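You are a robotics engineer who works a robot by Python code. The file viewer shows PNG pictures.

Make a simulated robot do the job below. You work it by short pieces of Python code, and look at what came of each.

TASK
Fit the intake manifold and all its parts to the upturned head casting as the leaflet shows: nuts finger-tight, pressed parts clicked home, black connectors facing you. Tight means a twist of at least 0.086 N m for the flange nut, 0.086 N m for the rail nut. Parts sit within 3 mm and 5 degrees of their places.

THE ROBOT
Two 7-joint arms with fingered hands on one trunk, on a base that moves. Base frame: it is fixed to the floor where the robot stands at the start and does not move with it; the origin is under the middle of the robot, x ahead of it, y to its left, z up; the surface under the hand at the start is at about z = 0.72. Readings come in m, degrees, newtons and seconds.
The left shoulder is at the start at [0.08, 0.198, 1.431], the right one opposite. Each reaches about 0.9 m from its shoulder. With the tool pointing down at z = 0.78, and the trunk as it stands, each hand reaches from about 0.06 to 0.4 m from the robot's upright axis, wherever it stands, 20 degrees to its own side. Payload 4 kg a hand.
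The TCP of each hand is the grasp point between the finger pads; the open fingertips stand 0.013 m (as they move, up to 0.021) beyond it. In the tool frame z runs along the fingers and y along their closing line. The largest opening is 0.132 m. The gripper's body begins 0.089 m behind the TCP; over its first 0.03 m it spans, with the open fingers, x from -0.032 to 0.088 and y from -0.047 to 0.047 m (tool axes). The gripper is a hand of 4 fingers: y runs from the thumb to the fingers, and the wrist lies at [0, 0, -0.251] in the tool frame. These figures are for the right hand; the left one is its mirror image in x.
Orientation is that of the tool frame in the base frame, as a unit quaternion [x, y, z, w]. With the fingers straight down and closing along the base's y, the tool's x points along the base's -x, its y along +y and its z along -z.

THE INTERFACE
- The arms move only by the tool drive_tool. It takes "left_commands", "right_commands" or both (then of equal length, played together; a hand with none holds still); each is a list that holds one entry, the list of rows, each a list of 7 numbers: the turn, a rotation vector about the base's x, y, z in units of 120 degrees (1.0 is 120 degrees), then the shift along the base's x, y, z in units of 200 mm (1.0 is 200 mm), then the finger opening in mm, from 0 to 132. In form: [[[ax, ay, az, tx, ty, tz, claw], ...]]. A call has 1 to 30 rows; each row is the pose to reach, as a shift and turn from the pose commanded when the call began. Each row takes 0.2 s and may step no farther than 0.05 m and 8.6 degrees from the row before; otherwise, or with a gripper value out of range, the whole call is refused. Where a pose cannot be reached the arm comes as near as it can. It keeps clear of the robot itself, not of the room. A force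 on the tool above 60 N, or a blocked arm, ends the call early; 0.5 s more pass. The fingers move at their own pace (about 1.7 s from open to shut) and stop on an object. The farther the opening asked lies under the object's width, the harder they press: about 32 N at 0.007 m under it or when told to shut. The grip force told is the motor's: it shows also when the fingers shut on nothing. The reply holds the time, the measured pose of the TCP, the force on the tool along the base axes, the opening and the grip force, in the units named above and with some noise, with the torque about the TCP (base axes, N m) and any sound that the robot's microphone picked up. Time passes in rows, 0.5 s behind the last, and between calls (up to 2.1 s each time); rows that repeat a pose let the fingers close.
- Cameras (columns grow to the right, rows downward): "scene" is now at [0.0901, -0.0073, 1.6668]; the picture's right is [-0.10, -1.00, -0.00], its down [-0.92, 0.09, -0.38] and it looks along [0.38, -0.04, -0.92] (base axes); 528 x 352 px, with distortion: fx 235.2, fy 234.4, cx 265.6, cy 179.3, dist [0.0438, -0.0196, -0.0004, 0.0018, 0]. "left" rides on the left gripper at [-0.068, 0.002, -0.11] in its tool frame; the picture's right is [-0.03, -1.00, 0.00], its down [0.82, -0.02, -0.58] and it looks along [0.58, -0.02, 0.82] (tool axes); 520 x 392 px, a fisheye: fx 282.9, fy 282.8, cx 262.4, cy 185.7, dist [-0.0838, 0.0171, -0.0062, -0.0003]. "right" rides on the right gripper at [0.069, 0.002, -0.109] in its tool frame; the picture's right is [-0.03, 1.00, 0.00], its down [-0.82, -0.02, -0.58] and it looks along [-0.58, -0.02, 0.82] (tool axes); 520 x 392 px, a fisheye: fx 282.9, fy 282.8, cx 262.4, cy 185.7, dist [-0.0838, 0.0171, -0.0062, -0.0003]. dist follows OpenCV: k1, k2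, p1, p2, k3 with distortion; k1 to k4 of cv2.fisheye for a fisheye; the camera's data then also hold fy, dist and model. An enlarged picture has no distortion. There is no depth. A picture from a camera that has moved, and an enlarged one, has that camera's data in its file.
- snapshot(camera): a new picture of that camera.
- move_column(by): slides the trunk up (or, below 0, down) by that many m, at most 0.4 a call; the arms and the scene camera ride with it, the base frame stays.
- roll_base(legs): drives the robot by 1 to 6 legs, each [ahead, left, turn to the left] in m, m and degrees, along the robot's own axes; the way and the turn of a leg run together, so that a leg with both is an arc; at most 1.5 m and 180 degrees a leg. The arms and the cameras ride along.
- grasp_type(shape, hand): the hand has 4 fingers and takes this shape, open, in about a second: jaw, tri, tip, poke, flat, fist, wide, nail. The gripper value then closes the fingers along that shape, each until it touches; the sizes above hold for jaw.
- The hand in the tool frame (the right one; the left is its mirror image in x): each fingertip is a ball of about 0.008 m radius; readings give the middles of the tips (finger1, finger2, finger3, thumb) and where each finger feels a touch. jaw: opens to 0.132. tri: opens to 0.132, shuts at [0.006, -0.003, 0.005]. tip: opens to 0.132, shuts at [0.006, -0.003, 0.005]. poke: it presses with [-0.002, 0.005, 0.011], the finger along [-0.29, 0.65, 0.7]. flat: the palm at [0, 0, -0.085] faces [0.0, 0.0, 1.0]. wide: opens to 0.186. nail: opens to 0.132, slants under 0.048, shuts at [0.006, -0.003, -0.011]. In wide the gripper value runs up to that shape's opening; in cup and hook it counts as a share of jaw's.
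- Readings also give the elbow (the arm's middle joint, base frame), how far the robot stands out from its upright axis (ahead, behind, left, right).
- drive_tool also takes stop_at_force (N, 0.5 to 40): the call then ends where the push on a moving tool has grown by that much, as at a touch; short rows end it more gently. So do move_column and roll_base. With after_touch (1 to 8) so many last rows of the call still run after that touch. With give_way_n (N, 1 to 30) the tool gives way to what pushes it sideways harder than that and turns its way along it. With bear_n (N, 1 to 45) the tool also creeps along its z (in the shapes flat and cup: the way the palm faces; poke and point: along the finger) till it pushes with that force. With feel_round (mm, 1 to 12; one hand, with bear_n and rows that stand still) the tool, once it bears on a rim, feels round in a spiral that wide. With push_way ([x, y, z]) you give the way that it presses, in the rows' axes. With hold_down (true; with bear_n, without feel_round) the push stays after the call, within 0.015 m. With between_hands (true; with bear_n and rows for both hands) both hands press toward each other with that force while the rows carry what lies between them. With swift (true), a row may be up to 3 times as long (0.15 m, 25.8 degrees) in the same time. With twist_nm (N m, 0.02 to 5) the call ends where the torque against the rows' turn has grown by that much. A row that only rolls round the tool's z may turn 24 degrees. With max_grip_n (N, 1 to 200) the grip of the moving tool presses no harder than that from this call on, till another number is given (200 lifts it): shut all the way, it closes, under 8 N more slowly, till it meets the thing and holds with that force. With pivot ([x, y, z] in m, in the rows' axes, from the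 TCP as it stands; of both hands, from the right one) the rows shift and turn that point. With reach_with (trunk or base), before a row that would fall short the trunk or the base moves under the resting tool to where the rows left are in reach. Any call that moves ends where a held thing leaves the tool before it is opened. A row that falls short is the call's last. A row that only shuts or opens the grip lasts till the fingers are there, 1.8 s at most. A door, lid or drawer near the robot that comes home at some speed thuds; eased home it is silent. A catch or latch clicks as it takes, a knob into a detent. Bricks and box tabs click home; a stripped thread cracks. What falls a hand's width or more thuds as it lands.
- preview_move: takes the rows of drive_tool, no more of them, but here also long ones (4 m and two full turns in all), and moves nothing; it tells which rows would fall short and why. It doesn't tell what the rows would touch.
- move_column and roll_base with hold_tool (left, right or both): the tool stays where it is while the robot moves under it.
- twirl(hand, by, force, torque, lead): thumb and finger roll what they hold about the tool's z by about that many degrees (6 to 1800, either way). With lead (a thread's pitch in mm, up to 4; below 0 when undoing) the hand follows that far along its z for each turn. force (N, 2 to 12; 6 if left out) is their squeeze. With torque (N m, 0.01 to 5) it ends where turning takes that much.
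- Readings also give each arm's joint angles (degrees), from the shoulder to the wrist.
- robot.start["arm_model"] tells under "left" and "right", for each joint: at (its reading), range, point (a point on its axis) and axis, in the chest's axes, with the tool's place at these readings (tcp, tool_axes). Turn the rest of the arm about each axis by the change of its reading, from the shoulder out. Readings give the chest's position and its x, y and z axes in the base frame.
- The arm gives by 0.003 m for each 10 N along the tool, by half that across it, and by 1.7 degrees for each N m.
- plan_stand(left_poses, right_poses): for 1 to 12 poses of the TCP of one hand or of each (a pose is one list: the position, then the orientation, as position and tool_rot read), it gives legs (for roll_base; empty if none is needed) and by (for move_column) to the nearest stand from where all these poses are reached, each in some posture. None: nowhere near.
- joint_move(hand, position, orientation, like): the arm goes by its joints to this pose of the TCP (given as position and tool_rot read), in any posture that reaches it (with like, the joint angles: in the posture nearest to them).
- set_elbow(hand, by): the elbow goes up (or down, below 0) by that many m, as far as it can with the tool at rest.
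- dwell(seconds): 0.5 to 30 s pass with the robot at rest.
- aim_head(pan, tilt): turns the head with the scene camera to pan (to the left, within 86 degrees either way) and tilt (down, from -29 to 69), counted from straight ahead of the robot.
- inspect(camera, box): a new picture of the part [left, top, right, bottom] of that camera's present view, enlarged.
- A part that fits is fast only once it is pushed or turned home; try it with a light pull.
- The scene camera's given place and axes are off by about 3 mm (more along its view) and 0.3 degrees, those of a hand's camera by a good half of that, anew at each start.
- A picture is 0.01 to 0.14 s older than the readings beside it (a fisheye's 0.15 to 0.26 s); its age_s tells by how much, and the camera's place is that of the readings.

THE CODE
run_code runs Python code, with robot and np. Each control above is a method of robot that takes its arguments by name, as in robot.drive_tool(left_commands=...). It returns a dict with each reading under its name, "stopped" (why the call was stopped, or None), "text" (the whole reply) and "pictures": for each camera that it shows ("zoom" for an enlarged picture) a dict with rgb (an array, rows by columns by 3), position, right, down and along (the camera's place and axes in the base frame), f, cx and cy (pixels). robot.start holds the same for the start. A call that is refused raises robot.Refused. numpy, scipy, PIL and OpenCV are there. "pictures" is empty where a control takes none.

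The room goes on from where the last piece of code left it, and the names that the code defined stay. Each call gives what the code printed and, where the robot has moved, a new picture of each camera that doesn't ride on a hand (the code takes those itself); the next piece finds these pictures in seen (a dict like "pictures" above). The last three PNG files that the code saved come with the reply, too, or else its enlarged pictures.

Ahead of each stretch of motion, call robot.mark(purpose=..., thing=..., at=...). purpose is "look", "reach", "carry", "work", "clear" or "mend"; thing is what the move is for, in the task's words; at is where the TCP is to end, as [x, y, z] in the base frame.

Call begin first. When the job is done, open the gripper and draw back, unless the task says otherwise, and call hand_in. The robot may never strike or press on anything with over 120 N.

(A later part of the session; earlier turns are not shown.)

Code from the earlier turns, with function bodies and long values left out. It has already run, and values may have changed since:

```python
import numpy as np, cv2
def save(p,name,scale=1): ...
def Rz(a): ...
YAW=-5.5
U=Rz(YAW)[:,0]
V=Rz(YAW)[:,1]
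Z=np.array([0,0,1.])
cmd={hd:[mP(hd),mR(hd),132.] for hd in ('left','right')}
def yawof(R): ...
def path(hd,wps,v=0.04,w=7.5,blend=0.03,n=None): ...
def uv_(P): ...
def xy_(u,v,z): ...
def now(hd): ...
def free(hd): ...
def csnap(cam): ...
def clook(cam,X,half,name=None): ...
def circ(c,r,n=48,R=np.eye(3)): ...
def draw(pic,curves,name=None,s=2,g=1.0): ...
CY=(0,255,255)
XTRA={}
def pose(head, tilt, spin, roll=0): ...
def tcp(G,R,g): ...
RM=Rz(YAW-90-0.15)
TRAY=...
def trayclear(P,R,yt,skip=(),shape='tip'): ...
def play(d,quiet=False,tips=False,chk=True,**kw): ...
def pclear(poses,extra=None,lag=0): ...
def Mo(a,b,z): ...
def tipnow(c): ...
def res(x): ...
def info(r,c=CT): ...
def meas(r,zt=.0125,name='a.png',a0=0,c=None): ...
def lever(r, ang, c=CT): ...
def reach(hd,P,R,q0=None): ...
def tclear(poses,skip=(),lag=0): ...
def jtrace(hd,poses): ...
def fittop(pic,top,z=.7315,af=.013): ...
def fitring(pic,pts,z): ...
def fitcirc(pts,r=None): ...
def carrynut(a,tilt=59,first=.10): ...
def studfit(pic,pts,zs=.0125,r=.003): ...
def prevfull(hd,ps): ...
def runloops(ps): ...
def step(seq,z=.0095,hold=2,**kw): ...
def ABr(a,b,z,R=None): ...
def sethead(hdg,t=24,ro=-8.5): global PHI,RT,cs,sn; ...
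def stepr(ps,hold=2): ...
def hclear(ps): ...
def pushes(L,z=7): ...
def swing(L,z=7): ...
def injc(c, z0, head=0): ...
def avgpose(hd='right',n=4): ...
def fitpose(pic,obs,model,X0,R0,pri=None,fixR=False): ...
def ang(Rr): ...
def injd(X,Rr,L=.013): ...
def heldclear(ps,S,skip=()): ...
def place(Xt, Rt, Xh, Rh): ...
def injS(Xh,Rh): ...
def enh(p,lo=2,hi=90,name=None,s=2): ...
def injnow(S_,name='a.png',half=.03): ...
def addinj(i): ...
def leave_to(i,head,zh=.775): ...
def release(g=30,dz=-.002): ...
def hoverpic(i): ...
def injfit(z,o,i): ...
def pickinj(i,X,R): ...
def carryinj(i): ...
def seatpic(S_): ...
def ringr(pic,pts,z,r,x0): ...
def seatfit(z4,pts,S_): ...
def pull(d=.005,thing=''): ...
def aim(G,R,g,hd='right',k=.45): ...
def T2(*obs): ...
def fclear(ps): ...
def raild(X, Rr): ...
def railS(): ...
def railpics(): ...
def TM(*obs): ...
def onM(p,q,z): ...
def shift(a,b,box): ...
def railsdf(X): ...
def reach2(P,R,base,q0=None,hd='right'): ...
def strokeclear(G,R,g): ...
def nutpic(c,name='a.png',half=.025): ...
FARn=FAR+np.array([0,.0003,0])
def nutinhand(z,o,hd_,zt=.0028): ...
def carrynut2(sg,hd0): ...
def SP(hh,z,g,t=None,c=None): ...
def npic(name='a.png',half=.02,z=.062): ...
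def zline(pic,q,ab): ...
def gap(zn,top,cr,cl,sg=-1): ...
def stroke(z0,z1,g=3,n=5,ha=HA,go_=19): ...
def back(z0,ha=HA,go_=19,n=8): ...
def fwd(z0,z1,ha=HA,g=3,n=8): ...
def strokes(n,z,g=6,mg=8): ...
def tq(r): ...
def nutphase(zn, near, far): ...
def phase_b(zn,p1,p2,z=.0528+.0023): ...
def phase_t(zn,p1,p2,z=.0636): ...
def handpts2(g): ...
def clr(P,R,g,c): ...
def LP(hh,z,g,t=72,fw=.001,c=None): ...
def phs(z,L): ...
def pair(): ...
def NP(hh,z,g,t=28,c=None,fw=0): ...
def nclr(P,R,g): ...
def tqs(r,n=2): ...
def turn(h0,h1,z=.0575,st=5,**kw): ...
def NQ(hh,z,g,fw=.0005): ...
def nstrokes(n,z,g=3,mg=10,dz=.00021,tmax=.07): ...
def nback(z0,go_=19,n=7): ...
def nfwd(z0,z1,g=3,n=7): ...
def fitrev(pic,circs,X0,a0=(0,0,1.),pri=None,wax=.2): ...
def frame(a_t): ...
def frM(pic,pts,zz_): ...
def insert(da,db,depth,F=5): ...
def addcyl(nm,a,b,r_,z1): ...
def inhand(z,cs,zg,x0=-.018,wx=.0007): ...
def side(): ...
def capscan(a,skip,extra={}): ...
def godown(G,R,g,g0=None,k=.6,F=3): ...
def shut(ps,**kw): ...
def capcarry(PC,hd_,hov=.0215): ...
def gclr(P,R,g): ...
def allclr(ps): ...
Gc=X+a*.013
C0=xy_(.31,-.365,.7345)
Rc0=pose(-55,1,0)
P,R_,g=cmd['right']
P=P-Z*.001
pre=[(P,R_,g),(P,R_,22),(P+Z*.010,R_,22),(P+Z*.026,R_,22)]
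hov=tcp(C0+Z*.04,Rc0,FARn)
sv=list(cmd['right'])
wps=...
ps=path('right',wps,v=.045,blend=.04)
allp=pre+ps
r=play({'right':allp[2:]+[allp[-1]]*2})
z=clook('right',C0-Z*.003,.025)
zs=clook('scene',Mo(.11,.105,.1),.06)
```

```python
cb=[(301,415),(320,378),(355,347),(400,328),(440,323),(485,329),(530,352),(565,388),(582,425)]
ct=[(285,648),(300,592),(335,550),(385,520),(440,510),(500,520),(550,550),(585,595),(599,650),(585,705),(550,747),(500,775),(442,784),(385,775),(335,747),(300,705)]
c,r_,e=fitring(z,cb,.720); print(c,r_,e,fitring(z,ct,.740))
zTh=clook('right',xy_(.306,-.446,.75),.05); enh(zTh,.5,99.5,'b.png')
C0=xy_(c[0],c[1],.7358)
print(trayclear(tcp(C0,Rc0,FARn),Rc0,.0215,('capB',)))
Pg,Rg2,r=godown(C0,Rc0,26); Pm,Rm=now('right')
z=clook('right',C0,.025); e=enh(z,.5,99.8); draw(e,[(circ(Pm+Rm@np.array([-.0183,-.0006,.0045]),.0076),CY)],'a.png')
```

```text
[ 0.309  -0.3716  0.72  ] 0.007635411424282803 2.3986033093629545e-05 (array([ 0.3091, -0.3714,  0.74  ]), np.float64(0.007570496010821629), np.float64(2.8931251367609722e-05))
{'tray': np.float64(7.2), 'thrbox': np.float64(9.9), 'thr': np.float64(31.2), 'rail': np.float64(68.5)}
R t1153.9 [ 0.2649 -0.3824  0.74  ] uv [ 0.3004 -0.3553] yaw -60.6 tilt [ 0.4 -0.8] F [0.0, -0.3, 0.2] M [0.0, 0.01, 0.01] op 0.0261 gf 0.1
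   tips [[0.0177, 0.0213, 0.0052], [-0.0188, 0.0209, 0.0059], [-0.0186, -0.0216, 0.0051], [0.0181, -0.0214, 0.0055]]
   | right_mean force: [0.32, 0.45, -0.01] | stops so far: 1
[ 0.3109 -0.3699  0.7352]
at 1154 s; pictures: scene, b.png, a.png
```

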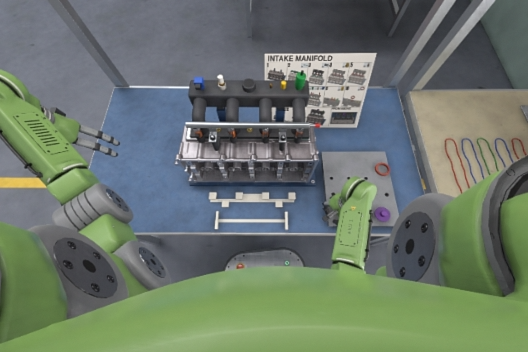

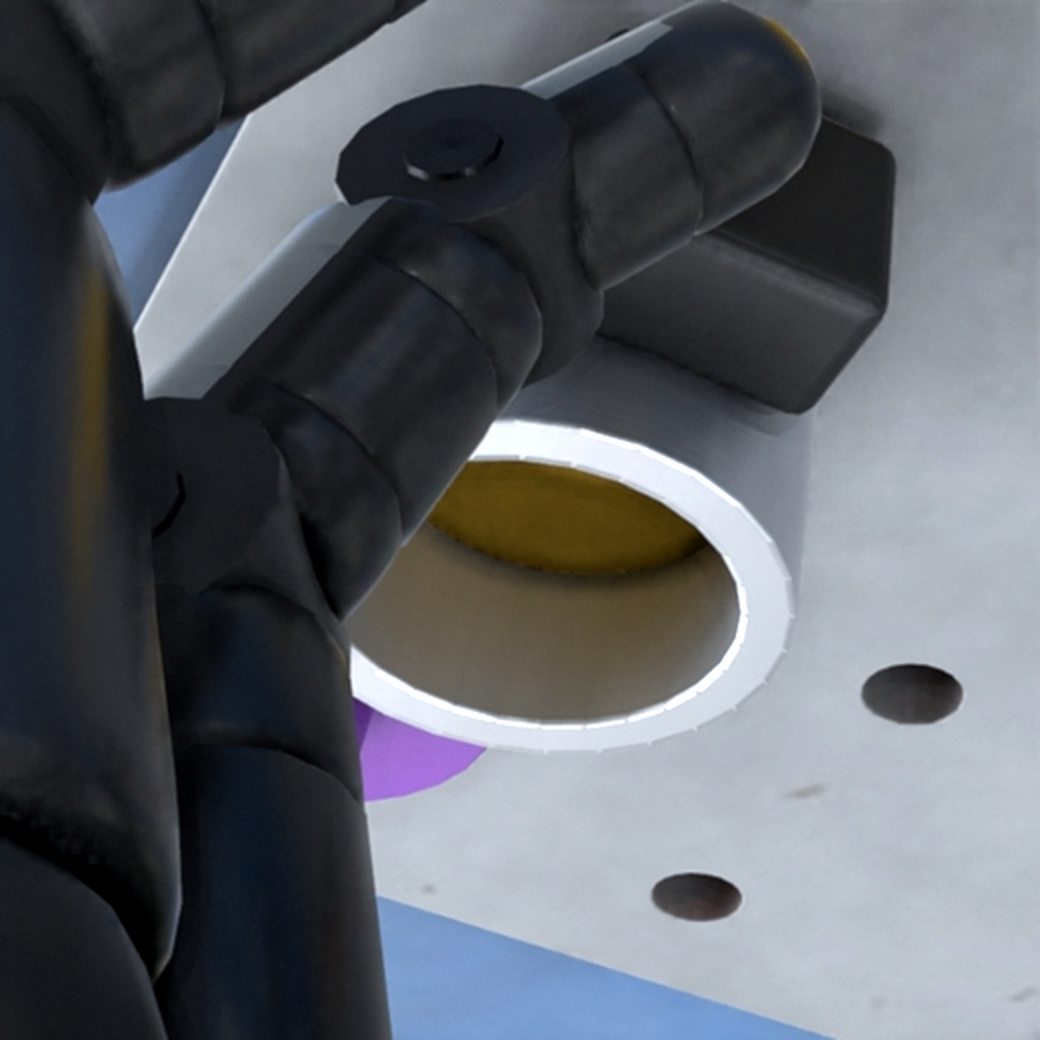

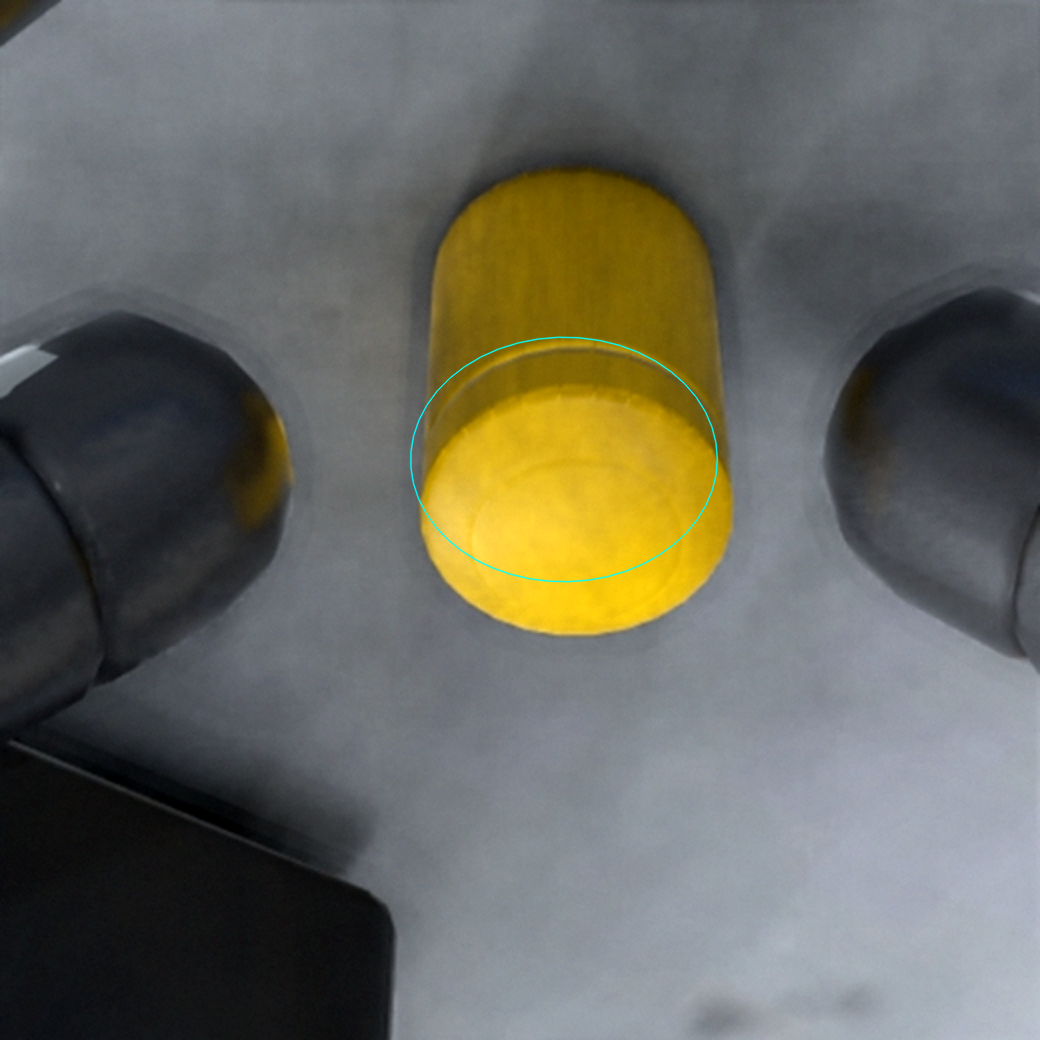

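```python
Pg=Pg+Rz(YAW-55)[:,1]*.0008-Z*.0005
r=shut([(Pg,Rg2,24),(Pg+Z*.0001,Rg2,20),(Pg,Rg2,5),(Pg,Rg2,5)],max_grip_n=6)
Pg,Rg2,_=cmd['right']
robot.mark(purpose='carry',thing='second yellow cap',at=tcp(Mo(.07,.1064,.101),pose(-30,1,0),FARn).tolist())
r=play({'right':[(Pg+Z*x,Rg2,5) for x in (.002,.008,.02,.035,.05,.06,.06)]},tips=True)
Pm,Rm=now('right'); z=clook('right',Pm+Rm@FARn-Z*.005,.025); enh(z,.5,99.8,'a.png')
zTh2=clook('right',xy_(.306,-.47,.75),.07); enh(zTh2,.5,99.5,'b.png')
```

```text
R t1155.6 [ 0.2637 -0.3842  0.7405] uv [ 0.2993 -0.3572] yaw -60.6 tilt [ 0.4 -0.7] F [1.0, 0.4, -0.7] M [-0.01, -0.02, 0.01] op 0.0085 gf 5.6
   tips [[0.0179, 0.0061, 0.0032], [-0.0186, 0.0122, 0.0045], [-0.0177, -0.0127, 0.005], [0.0172, -0.0083, 0.0026]]
   | right_touch: [-, [-0.019, 0.0067, 0.0038], [-0.019, -0.008, 0.0036], -] | stops so far: 1
R t1157.3 [ 0.2623 -0.3827  0.8001] uv [ 0.2978 -0.3558] yaw -60.6 tilt [ 0.5 -0.6] F [0.4, 0.1, -0.4] M [-0.01, -0.02, 0.0] op 0.0083 gf 6.2
   tips [[0.0179, 0.0061, 0.0032], [-0.0186, 0.0122, 0.0045], [-0.0177, -0.0127, 0.005], [0.0172, -0.0083, 0.0026]]
   | right_touch: [-, [-0.0174, 0.0059, 0.0042], [-0.0192, -0.0077, 0.0044], -] | stops so far: 1
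at 1157 s; pictures: scene, a.png, b.png
```

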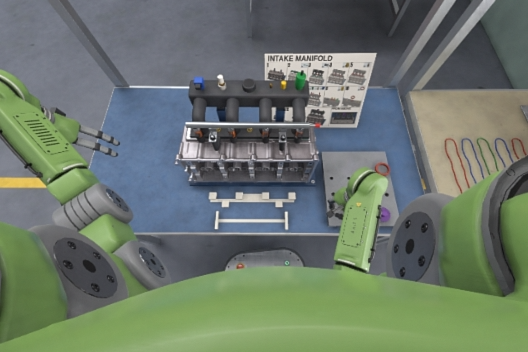

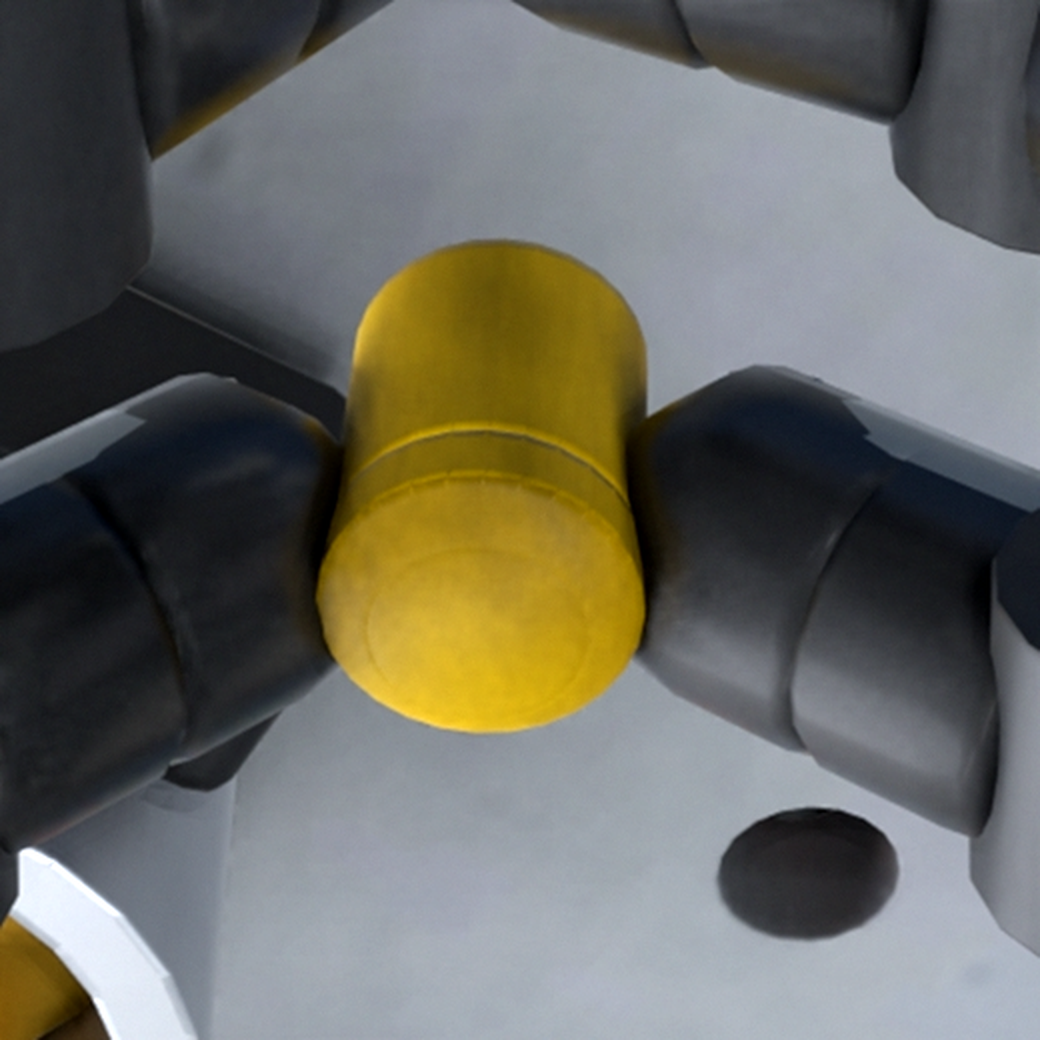

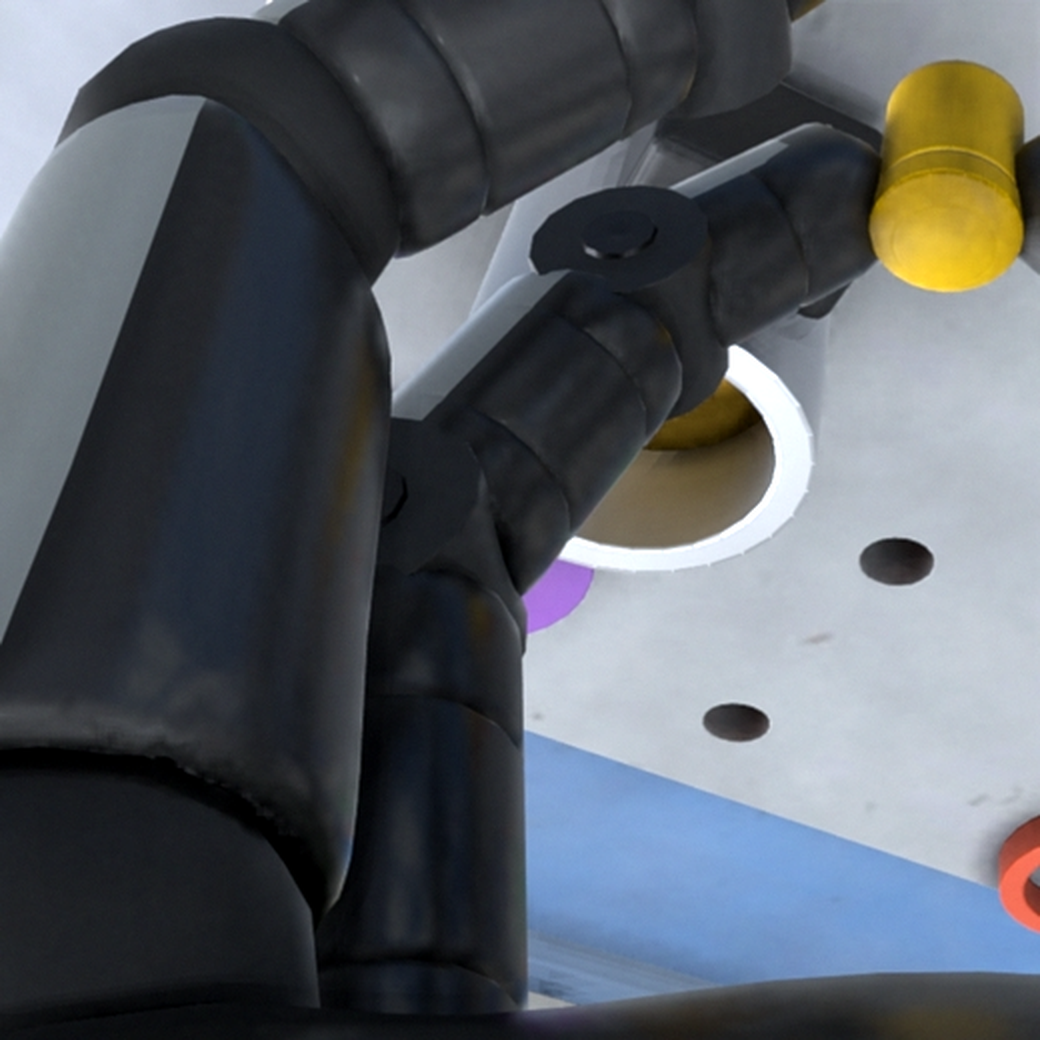

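```python
cC=[(.0075,0,[(355,345),(372,303),(405,268),(450,247),(500,239),(550,248),(595,275),(628,312),(646,358)]),(.00755,.020,[(317,595),(333,543),(370,503),(425,477),(482,470),(540,479),(595,508),(632,550),(646,603),(630,660),(592,700),(540,725),(482,733),(425,724),(370,697),(332,652)])]
Xh,Rh=inhand(z,cC,.015,x0=-.0185)
TRAY.pop('capB')
PC=Mo(.070,.1060,.0815)
def capcarry(PC,hd_,hov=.0205):
    Pt,Rt=place(PC,Rz(YAW+hd_),Xh,Rh)
    P,Rc_,g=cmd['right']; u0,v0,_=uv_(P); h0=yawof(Rc_)-YAW
    wps=[(P+Z*.06,Rc_),(xy_(.35,-.33,.99),pose(h0*.7+hd_*.3,20,0)),(xy_(.47,-.215,1.11),pose(h0*.3+hd_*.7,26,0)),(Pt+Z*.058-U*.045-V*.008,pose(hd_,14,0)),(Pt+Z*.033-U*.005,pose(hd_,4,0)),(Pt+Z*hov,Rt)]
    ps=path('right',wps,v=.04,blend=.03); S=np.array([(*(Xh+Rh[:,2]*zz_),.009) for zz_ in (.005,.015)])
    c=(pclear(ps,XTRA),pclear(ps[:-2],XTRA),heldclear(ps[:-2],S),min(fclear(ps)),min(min(XTRA[k]((S[:,:3]@R_.T+P_-Mo(0,0,0))@RM)-S[:,3]) for k in XTRA if 'pin' not in k for P_,R_,_ in ps)); print(len(ps),c); print(np.round(jtrace('right',ps+[(Pt,Rt,0)])[:,5]))
    assert c[0][0]>5 and c[3]>15 and c[4]>.012
    return ps,Pt,Rt
ps,Pt,Rt=capcarry(PC,-30)
r=play({'right':ps+[ps[-1]]*3},tips=True); print(r['right_joint angles'],cmd['right'][0]-now('right')[0])
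Pm,Rm=now('right'); print((Pm+Rm@Xh-Mo(0,0,0))@RM*1e3)
z=clook('right',PC+Z*.018,.025); e=enh(z,.5,99.8); draw(e,[(circ(PC,.004),CY)],'a.png')
```

```text
base in tool [-0.0172 -0.0011  0.0178] axis [ 0.0012 -0.0418 -0.9991] grip height 0.0133 at grip [-0.0172 -0.0016  0.0045] world lean [-2.5641 -0.7261] 0.064
18 ((11.5, (17, 'pin1', 0)), (34.4, (15, 'pin1', 0)), (27.4, 15, 'pin1'), np.float64(84.4), np.float64(0.023711007321695246))
[119. 129. 132. 135. 139. 145. 151. 156. 159. 161. 161. 161. 161. 160. 157. 154. 150. 149. 145.]
R t1162.5 [ 0.6198 -0.1574  1.0638] uv [ 0.632  -0.0973] yaw -35.6 tilt [-1.3 -1.7] F [-0.1, 0.3, -0.8] M [-0.01, 0.0, -0.01] op 0.0079 gf 5.7
   tips [[0.0175, 0.0045, 0.0034], [-0.0186, 0.0122, 0.0045], [-0.0177, -0.0127, 0.005], [0.0172, -0.0083, 0.0026]]
   | right_mean force: [-0.19, 0.2, -0.2] | right_touch: [-, [-0.0177, 0.0073, 0.0036], [-0.0193, -0.0076, 0.0042], -] | stops so far: 1
[-14.1, 42.8, 23.5, 47.2, 113.4, 153.9, 73.9] [-0.0012 -0.0032  0.0002]
[ 66.6237 106.8785 101.7689]
at 1163 s; pictures: scene, a.png
```

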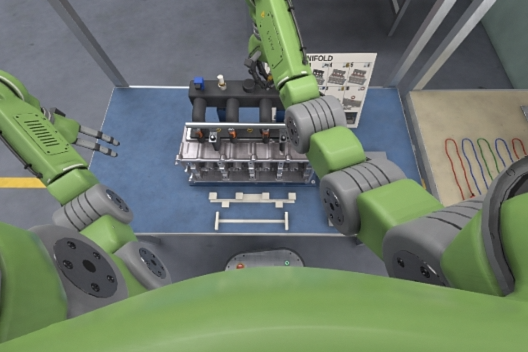

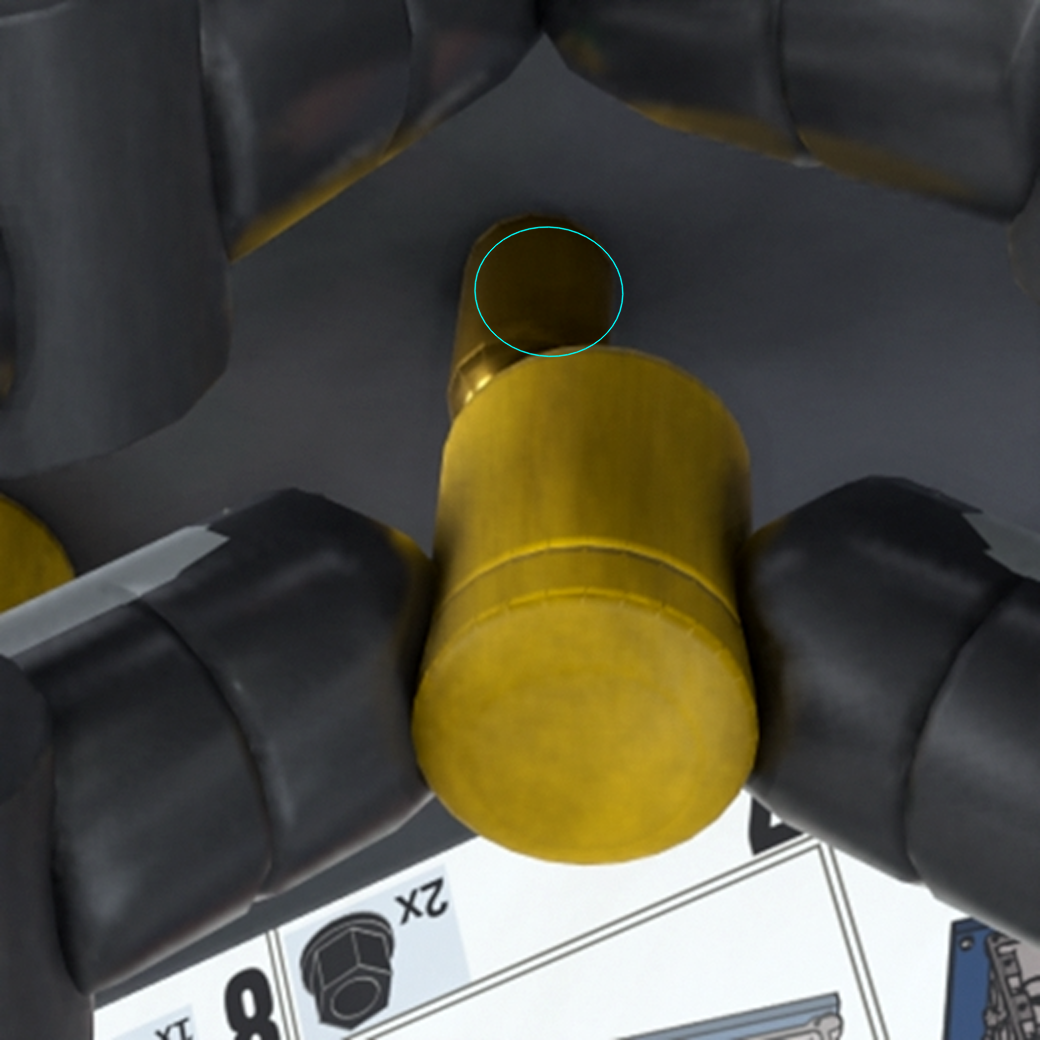

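```python
pb=[(467,260),(482,234),(510,218),(538,214),(570,221),(598,242),(614,272)]
c2,e=ringr(z,pb,Mo(0,0,.0815)[2],.004,PC); print((c2-Mo(0,0,0))@RM*1e3,e)
cC=[(.0075,0,[(443,455),(462,410),(500,372),(550,350),(598,345),(650,355),(700,385),(735,425),(750,470)]),(.00755,.020,[(412,720),(430,662),(468,622),(525,595),(585,587),(645,597),(700,627),(742,672),(758,730),(742,787),(700,830),(645,856),(585,864),(525,855),(468,826),(428,778)])]
Xh2,Rh2=inhand(z,cC,.0135,x0=-.018); dC=(c2-(Pm+Rm@Xh2))@RM; print(dC*1e3)
P,R_,g=cmd['right']; P1=P+RM@np.array([dC[0]*.7,dC[1]*.7,-.002])
r=play({'right':[((P+P1)/2+Z*.001,R_,g),(P1,R_,g),(P1,R_,g),(P1,R_,g)]},quiet=True); Pm,Rm=now('right')
z=clook('right',PC+Z*.018,.025); e=enh(z,.5,99.8); draw(e,[(circ(np.r_[(Pm+Rm@Xh2)[:2],PC[2]],.004),CY)],'a.png')
```

```text
[ 70.0389 105.0824  81.5   ] [ 0.01  0.06  0.   -0.02 -0.02 -0.03  0.09]
base in tool [-0.0173 -0.0012  0.0182] axis [-0.0015 -0.0242 -0.9997] grip height 0.0137 at grip [-0.0173 -0.0015  0.0045] world lean [0.5235 0.5426] 0.052
[  3.2565  -1.8358 -19.8575]
at 1163 s; pictures: scene, a.png
```

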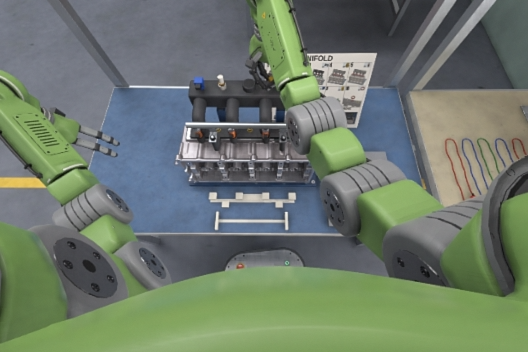

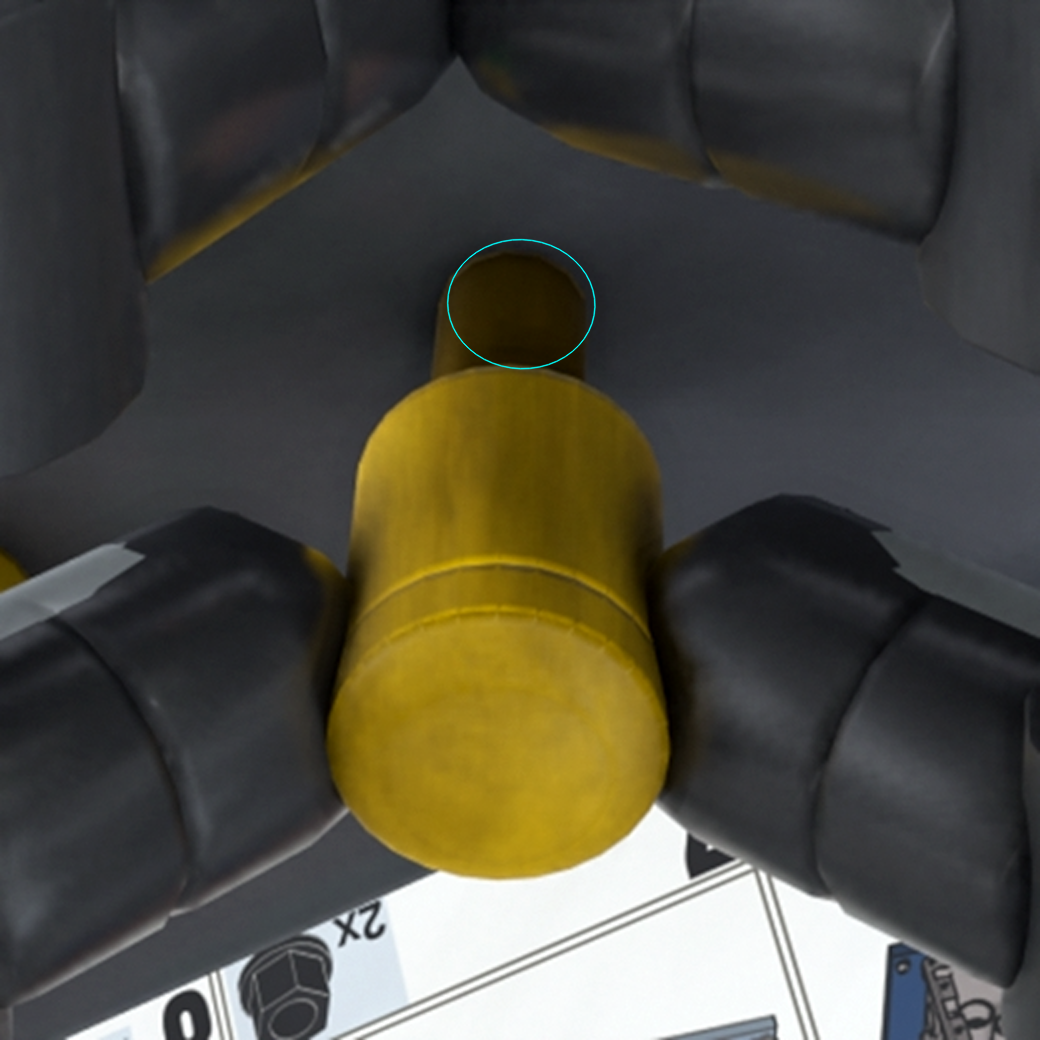

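```python
fw=Rz(YAW-30)[:,0]; lf=Rz(YAW-30)[:,1]
P,R_,g=cmd['right']; P1=P+fw*.0005-lf*.0003; z0=((Pm+Rm@Xh2-Mo(0,0,0))@RM)[2]; print(z0); D=z0-.0872
r=play({'right':[(P1-Z*d,R_,g) for d in (.001,.003,.006,.009,D,D)]},stop_at_force=2.5,tips=True); Pm,Rm=now('right'); print((Pm+Rm@Xh2-Mo(0,0,0))@RM*1e3)
z=clook('right',PC+Z*.015,.025); e=enh(z,.5,99.8,'a.png')
```

```text
0.10075815339137449
R t1165.1 [ 0.6178 -0.1625  1.0479] uv [ 0.6305 -0.1025] yaw -35.6 tilt [-1.4 -1.7] F [-0.4, 0.2, -0.1] M [0.0, 0.02, -0.02] op 0.0046 gf 0.1
   tips [[0.0181, 0.0097, 0.0053], [-0.0177, 0.0115, 0.0061], [-0.0175, -0.0118, 0.0062], [0.0177, -0.0101, 0.0052]]
   | stops so far: 1
[ 72.0433 105.4154  85.2992]
at 1166 s; pictures: scene, a.png
```

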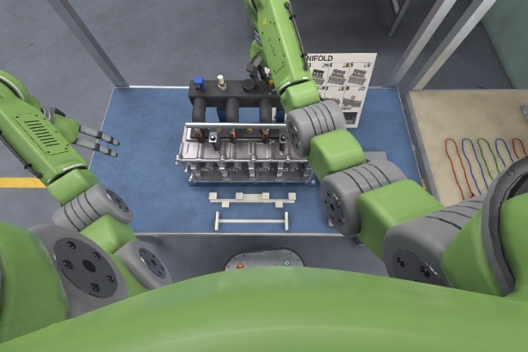

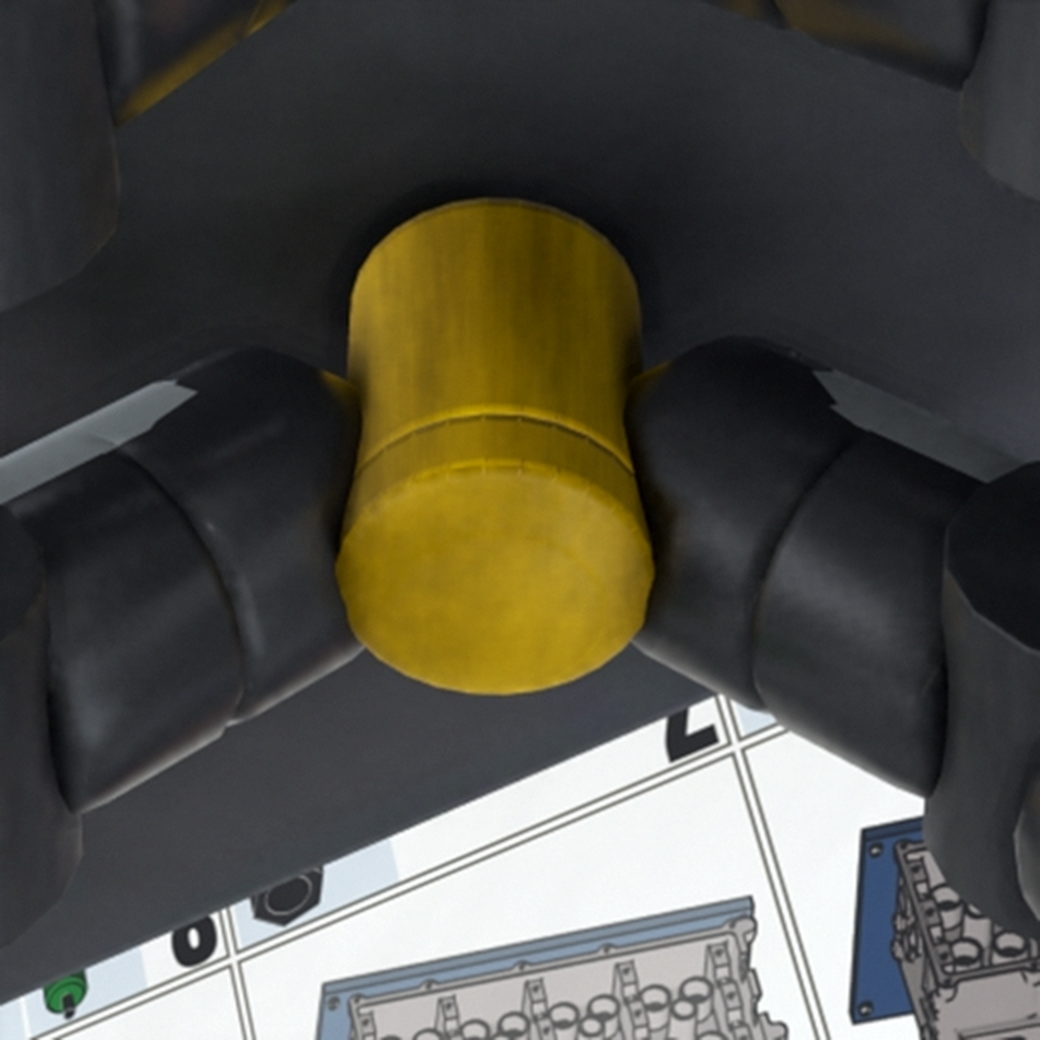

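```python
P,R_,g=cmd['right']; R0=pose(-30,1,0); G=P+R_@FARn; Gp=G+Z*.021-fw*.0005; Pp=tcp(Gp,R0,FARn)
r=shut([(P,R_,22),(P+Z*.006,R_,22),(tcp(G+Z*.014,R0,FARn),R0,22),(Pp,R0,22),(Pp+Z*.0005,R0,10),(Pp,R0,0),(Pp-Z*.0002,R0,0),(Pp-Z*.0004,R0,0),(Pp-Z*.0004,R0,0)],max_grip_n=9); Pm,Rm=now('right')
z=clook('right',PC+Z*.026,.025); e=enh(z,.5,99.8); draw(e,[(circ(np.r_[(Pm+Rm@np.array([-.018,-.0006,.013]))[:2],Mo(0,0,.105)[2]],.0076),CY)],'a.png')
```

```text
R t1171.4 [ 0.6181 -0.1621  1.0685] uv [ 0.6308 -0.1021] yaw -35.7 tilt [ 0.6 -0.3] F [0.0, 0.1, -0.9] M [0.01, 0.01, 0.01] op 0.0 gf 8.7
   tips [[0.0183, 0.0062, 0.0053], [-0.0178, 0.0055, 0.0051], [-0.0184, -0.0065, 0.0051], [0.0181, -0.0042, 0.0051]]
   | stops so far: 1
at 1171 s; pictures: scene, a.png
```

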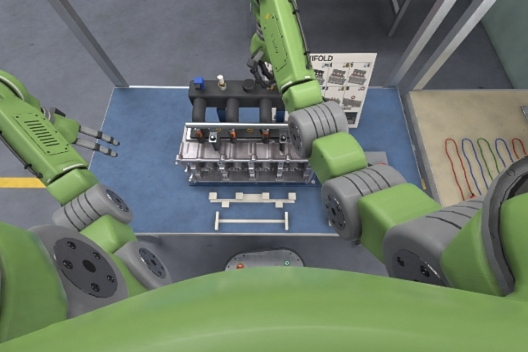

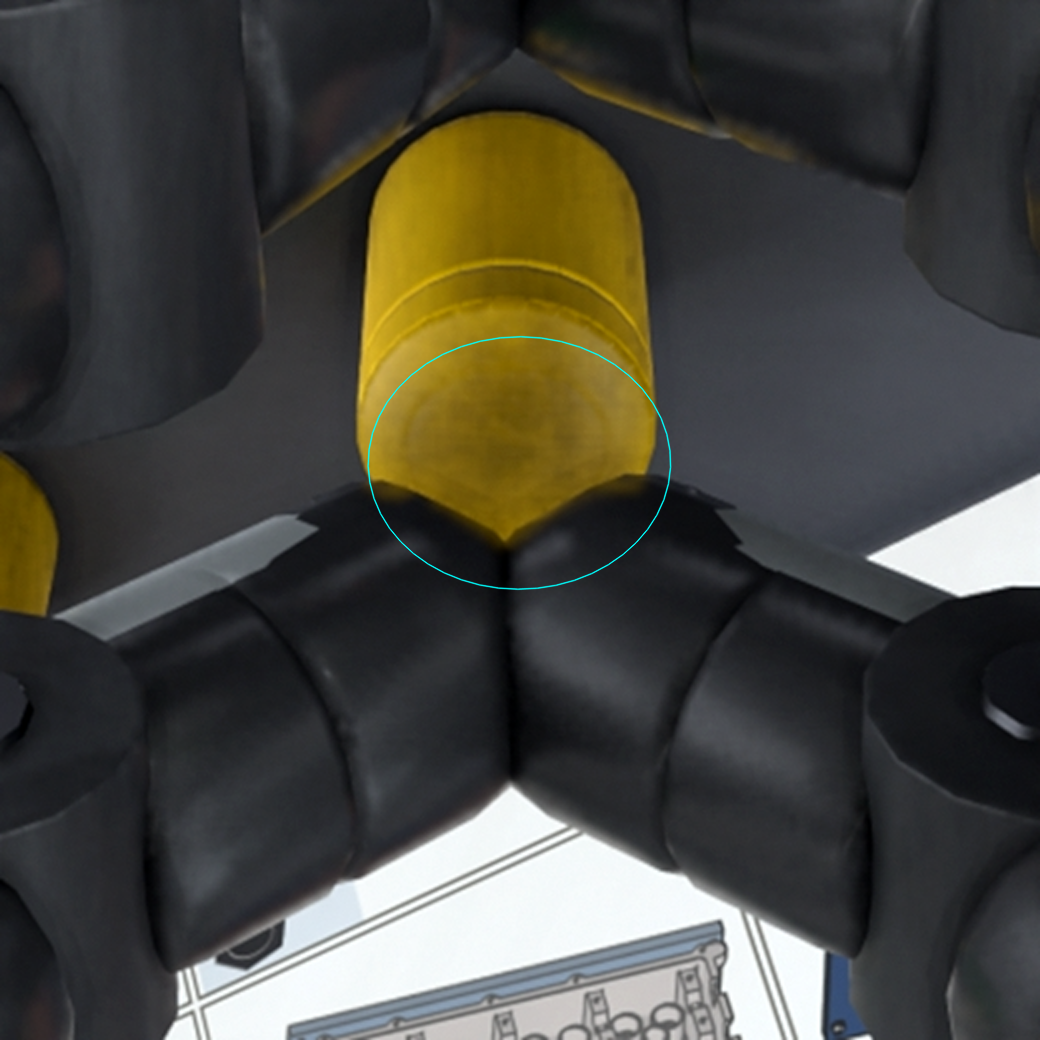

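```python
P0=cmd['right'][0]-fw*.0017; Pm0,_=now('right')
robot.mark(purpose='work',thing='second yellow cap',at=(P0-Z*.008).tolist())
r=play({'right':[(P0-Z*d,R0,0) for d in (.001,.004,.007,.009,.011,.013,.015,.017,.017)]},tips=True,stop_at_force=11); Pm,Rm=now('right'); print(Pm-Pm0)
z=clook('right',PC+Z*.02,.025); e=enh(z,.5,99.8,'a.png')
```

```text
R t1173.5 [ 0.6169 -0.1618  1.0619] uv [ 0.6296 -0.1019] yaw -35.7 tilt [ 1.  -0.5] F [1.4, 0.3, 2.7] M [0.02, -0.04, -0.01] op 0.0 gf 8.7
   tips [[0.0183, 0.0062, 0.0053], [-0.0178, 0.0055, 0.0051], [-0.0184, -0.0065, 0.0051], [0.0181, -0.0042, 0.0051]]
   | heard: snap | stops so far: 1 | stopped in row 8 (right hand): the force on the tool changed by as much as was asked; the commanded pose now lies on the row's line, as far along as the tool got
[-0.0012  0.0003 -0.0066]
at 1174 s; pictures: scene, a.png
```

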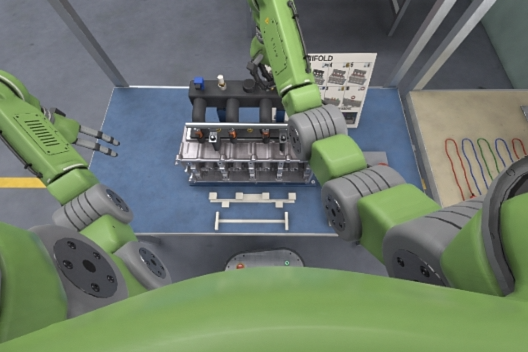

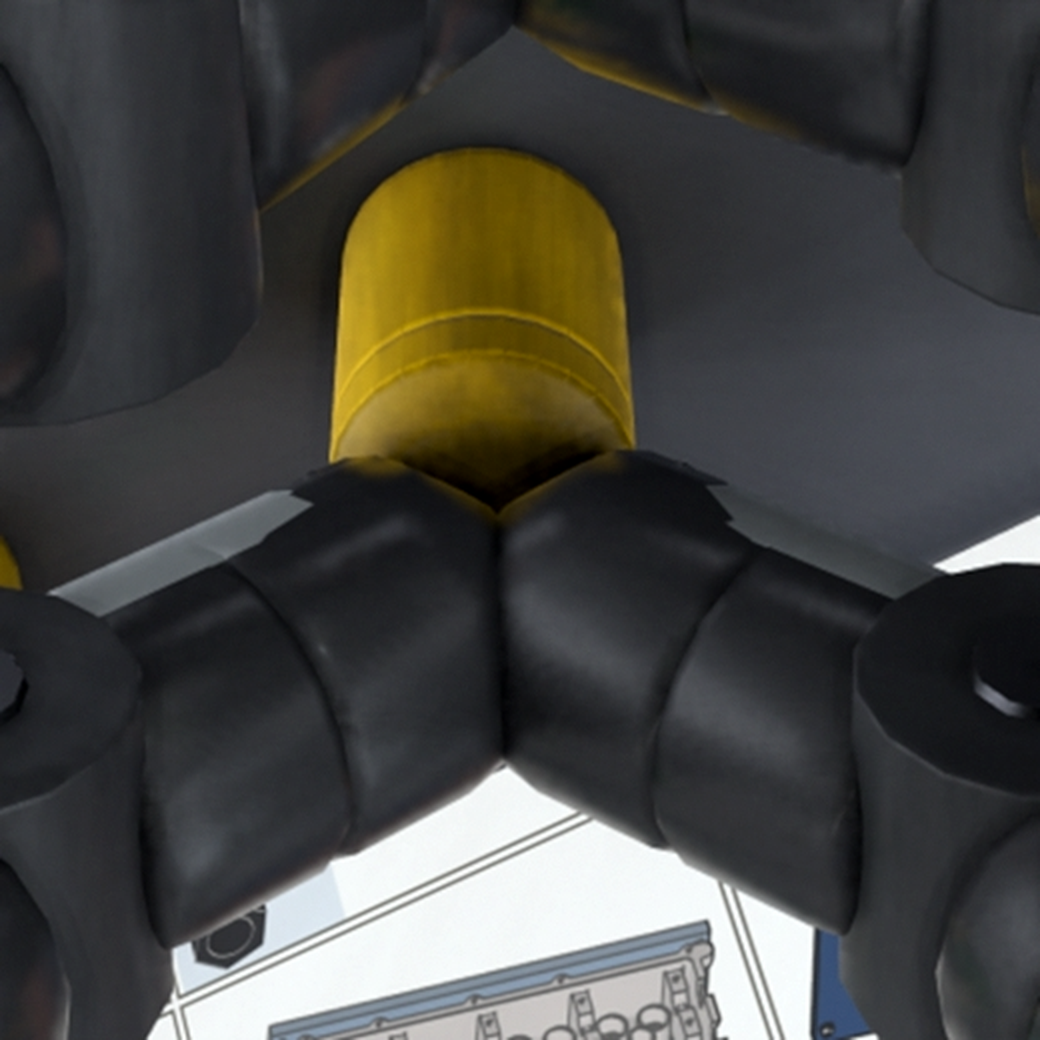

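```python
P0=cmd['right'][0]-lf*.0005-fw*.0005
r=shut([(P0+Z*.003,R0,0),(P0+Z*.0035,R0,22),(P0+Z*.002,R0,22),(P0-Z*.005,R0,22),(P0-Z*.012,R0,22),(P0-Z*.0158,R0,22),(P0-Z*.0159,R0,21),(P0-Z*.0158,R0,19),(P0-Z*.0158,R0,5),(P0-Z*.0158,R0,5),(P0-Z*.0158,R0,5)],max_grip_n=3.5)
F0=r['right_mean force'][2]
if F0>-1.2: F=pull(float(np.clip(.0011+F0*.0007,.0005,.002)),'second yellow cap')
z=clook('right',PC+Z*.015,.025); e=enh(z,.5,99.8,'a.png')
zS2=clook('right',Mo(0,.105,.09),.035); enh(zS2,.5,99,'b.png')
```

```text
R t1177.6 [ 0.6153 -0.1609  1.0468] uv [ 0.6278 -0.1012] yaw -35.6 tilt [ 0.5 -0.4] F [1.3, 1.5, 1.6] M [-0.01, -0.02, 0.02] op 0.0042 gf 0.1
   tips [[0.0178, 0.0099, 0.005], [-0.0172, 0.0133, 0.0072], [-0.0182, -0.0127, 0.0064], [0.0183, -0.0109, 0.0053]]
   | right_mean force: [0.4, 0.17, 0.46] | right_touch: [-, [-0.0177, 0.0067, 0.0058], [-0.0178, -0.0065, 0.0058], -] | stops so far: 1
R t1178.9 [ 0.6155 -0.1623  1.0449] uv [ 0.6283 -0.1026] yaw -35.6 tilt [ 0.4 -0.4] F [0.7, 2.2, -2.5] M [0.01, 0.03, 0.05] op 0.0051 gf 0.1
   | right_mean force: [0.73, 1.89, -1.72] | right_touch: [-, [-0.0185, 0.0078, 0.0043], [-0.0176, -0.0074, 0.0052], -] | stops so far: 1
at 1179 s; pictures: scene, a.png, b.png
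```

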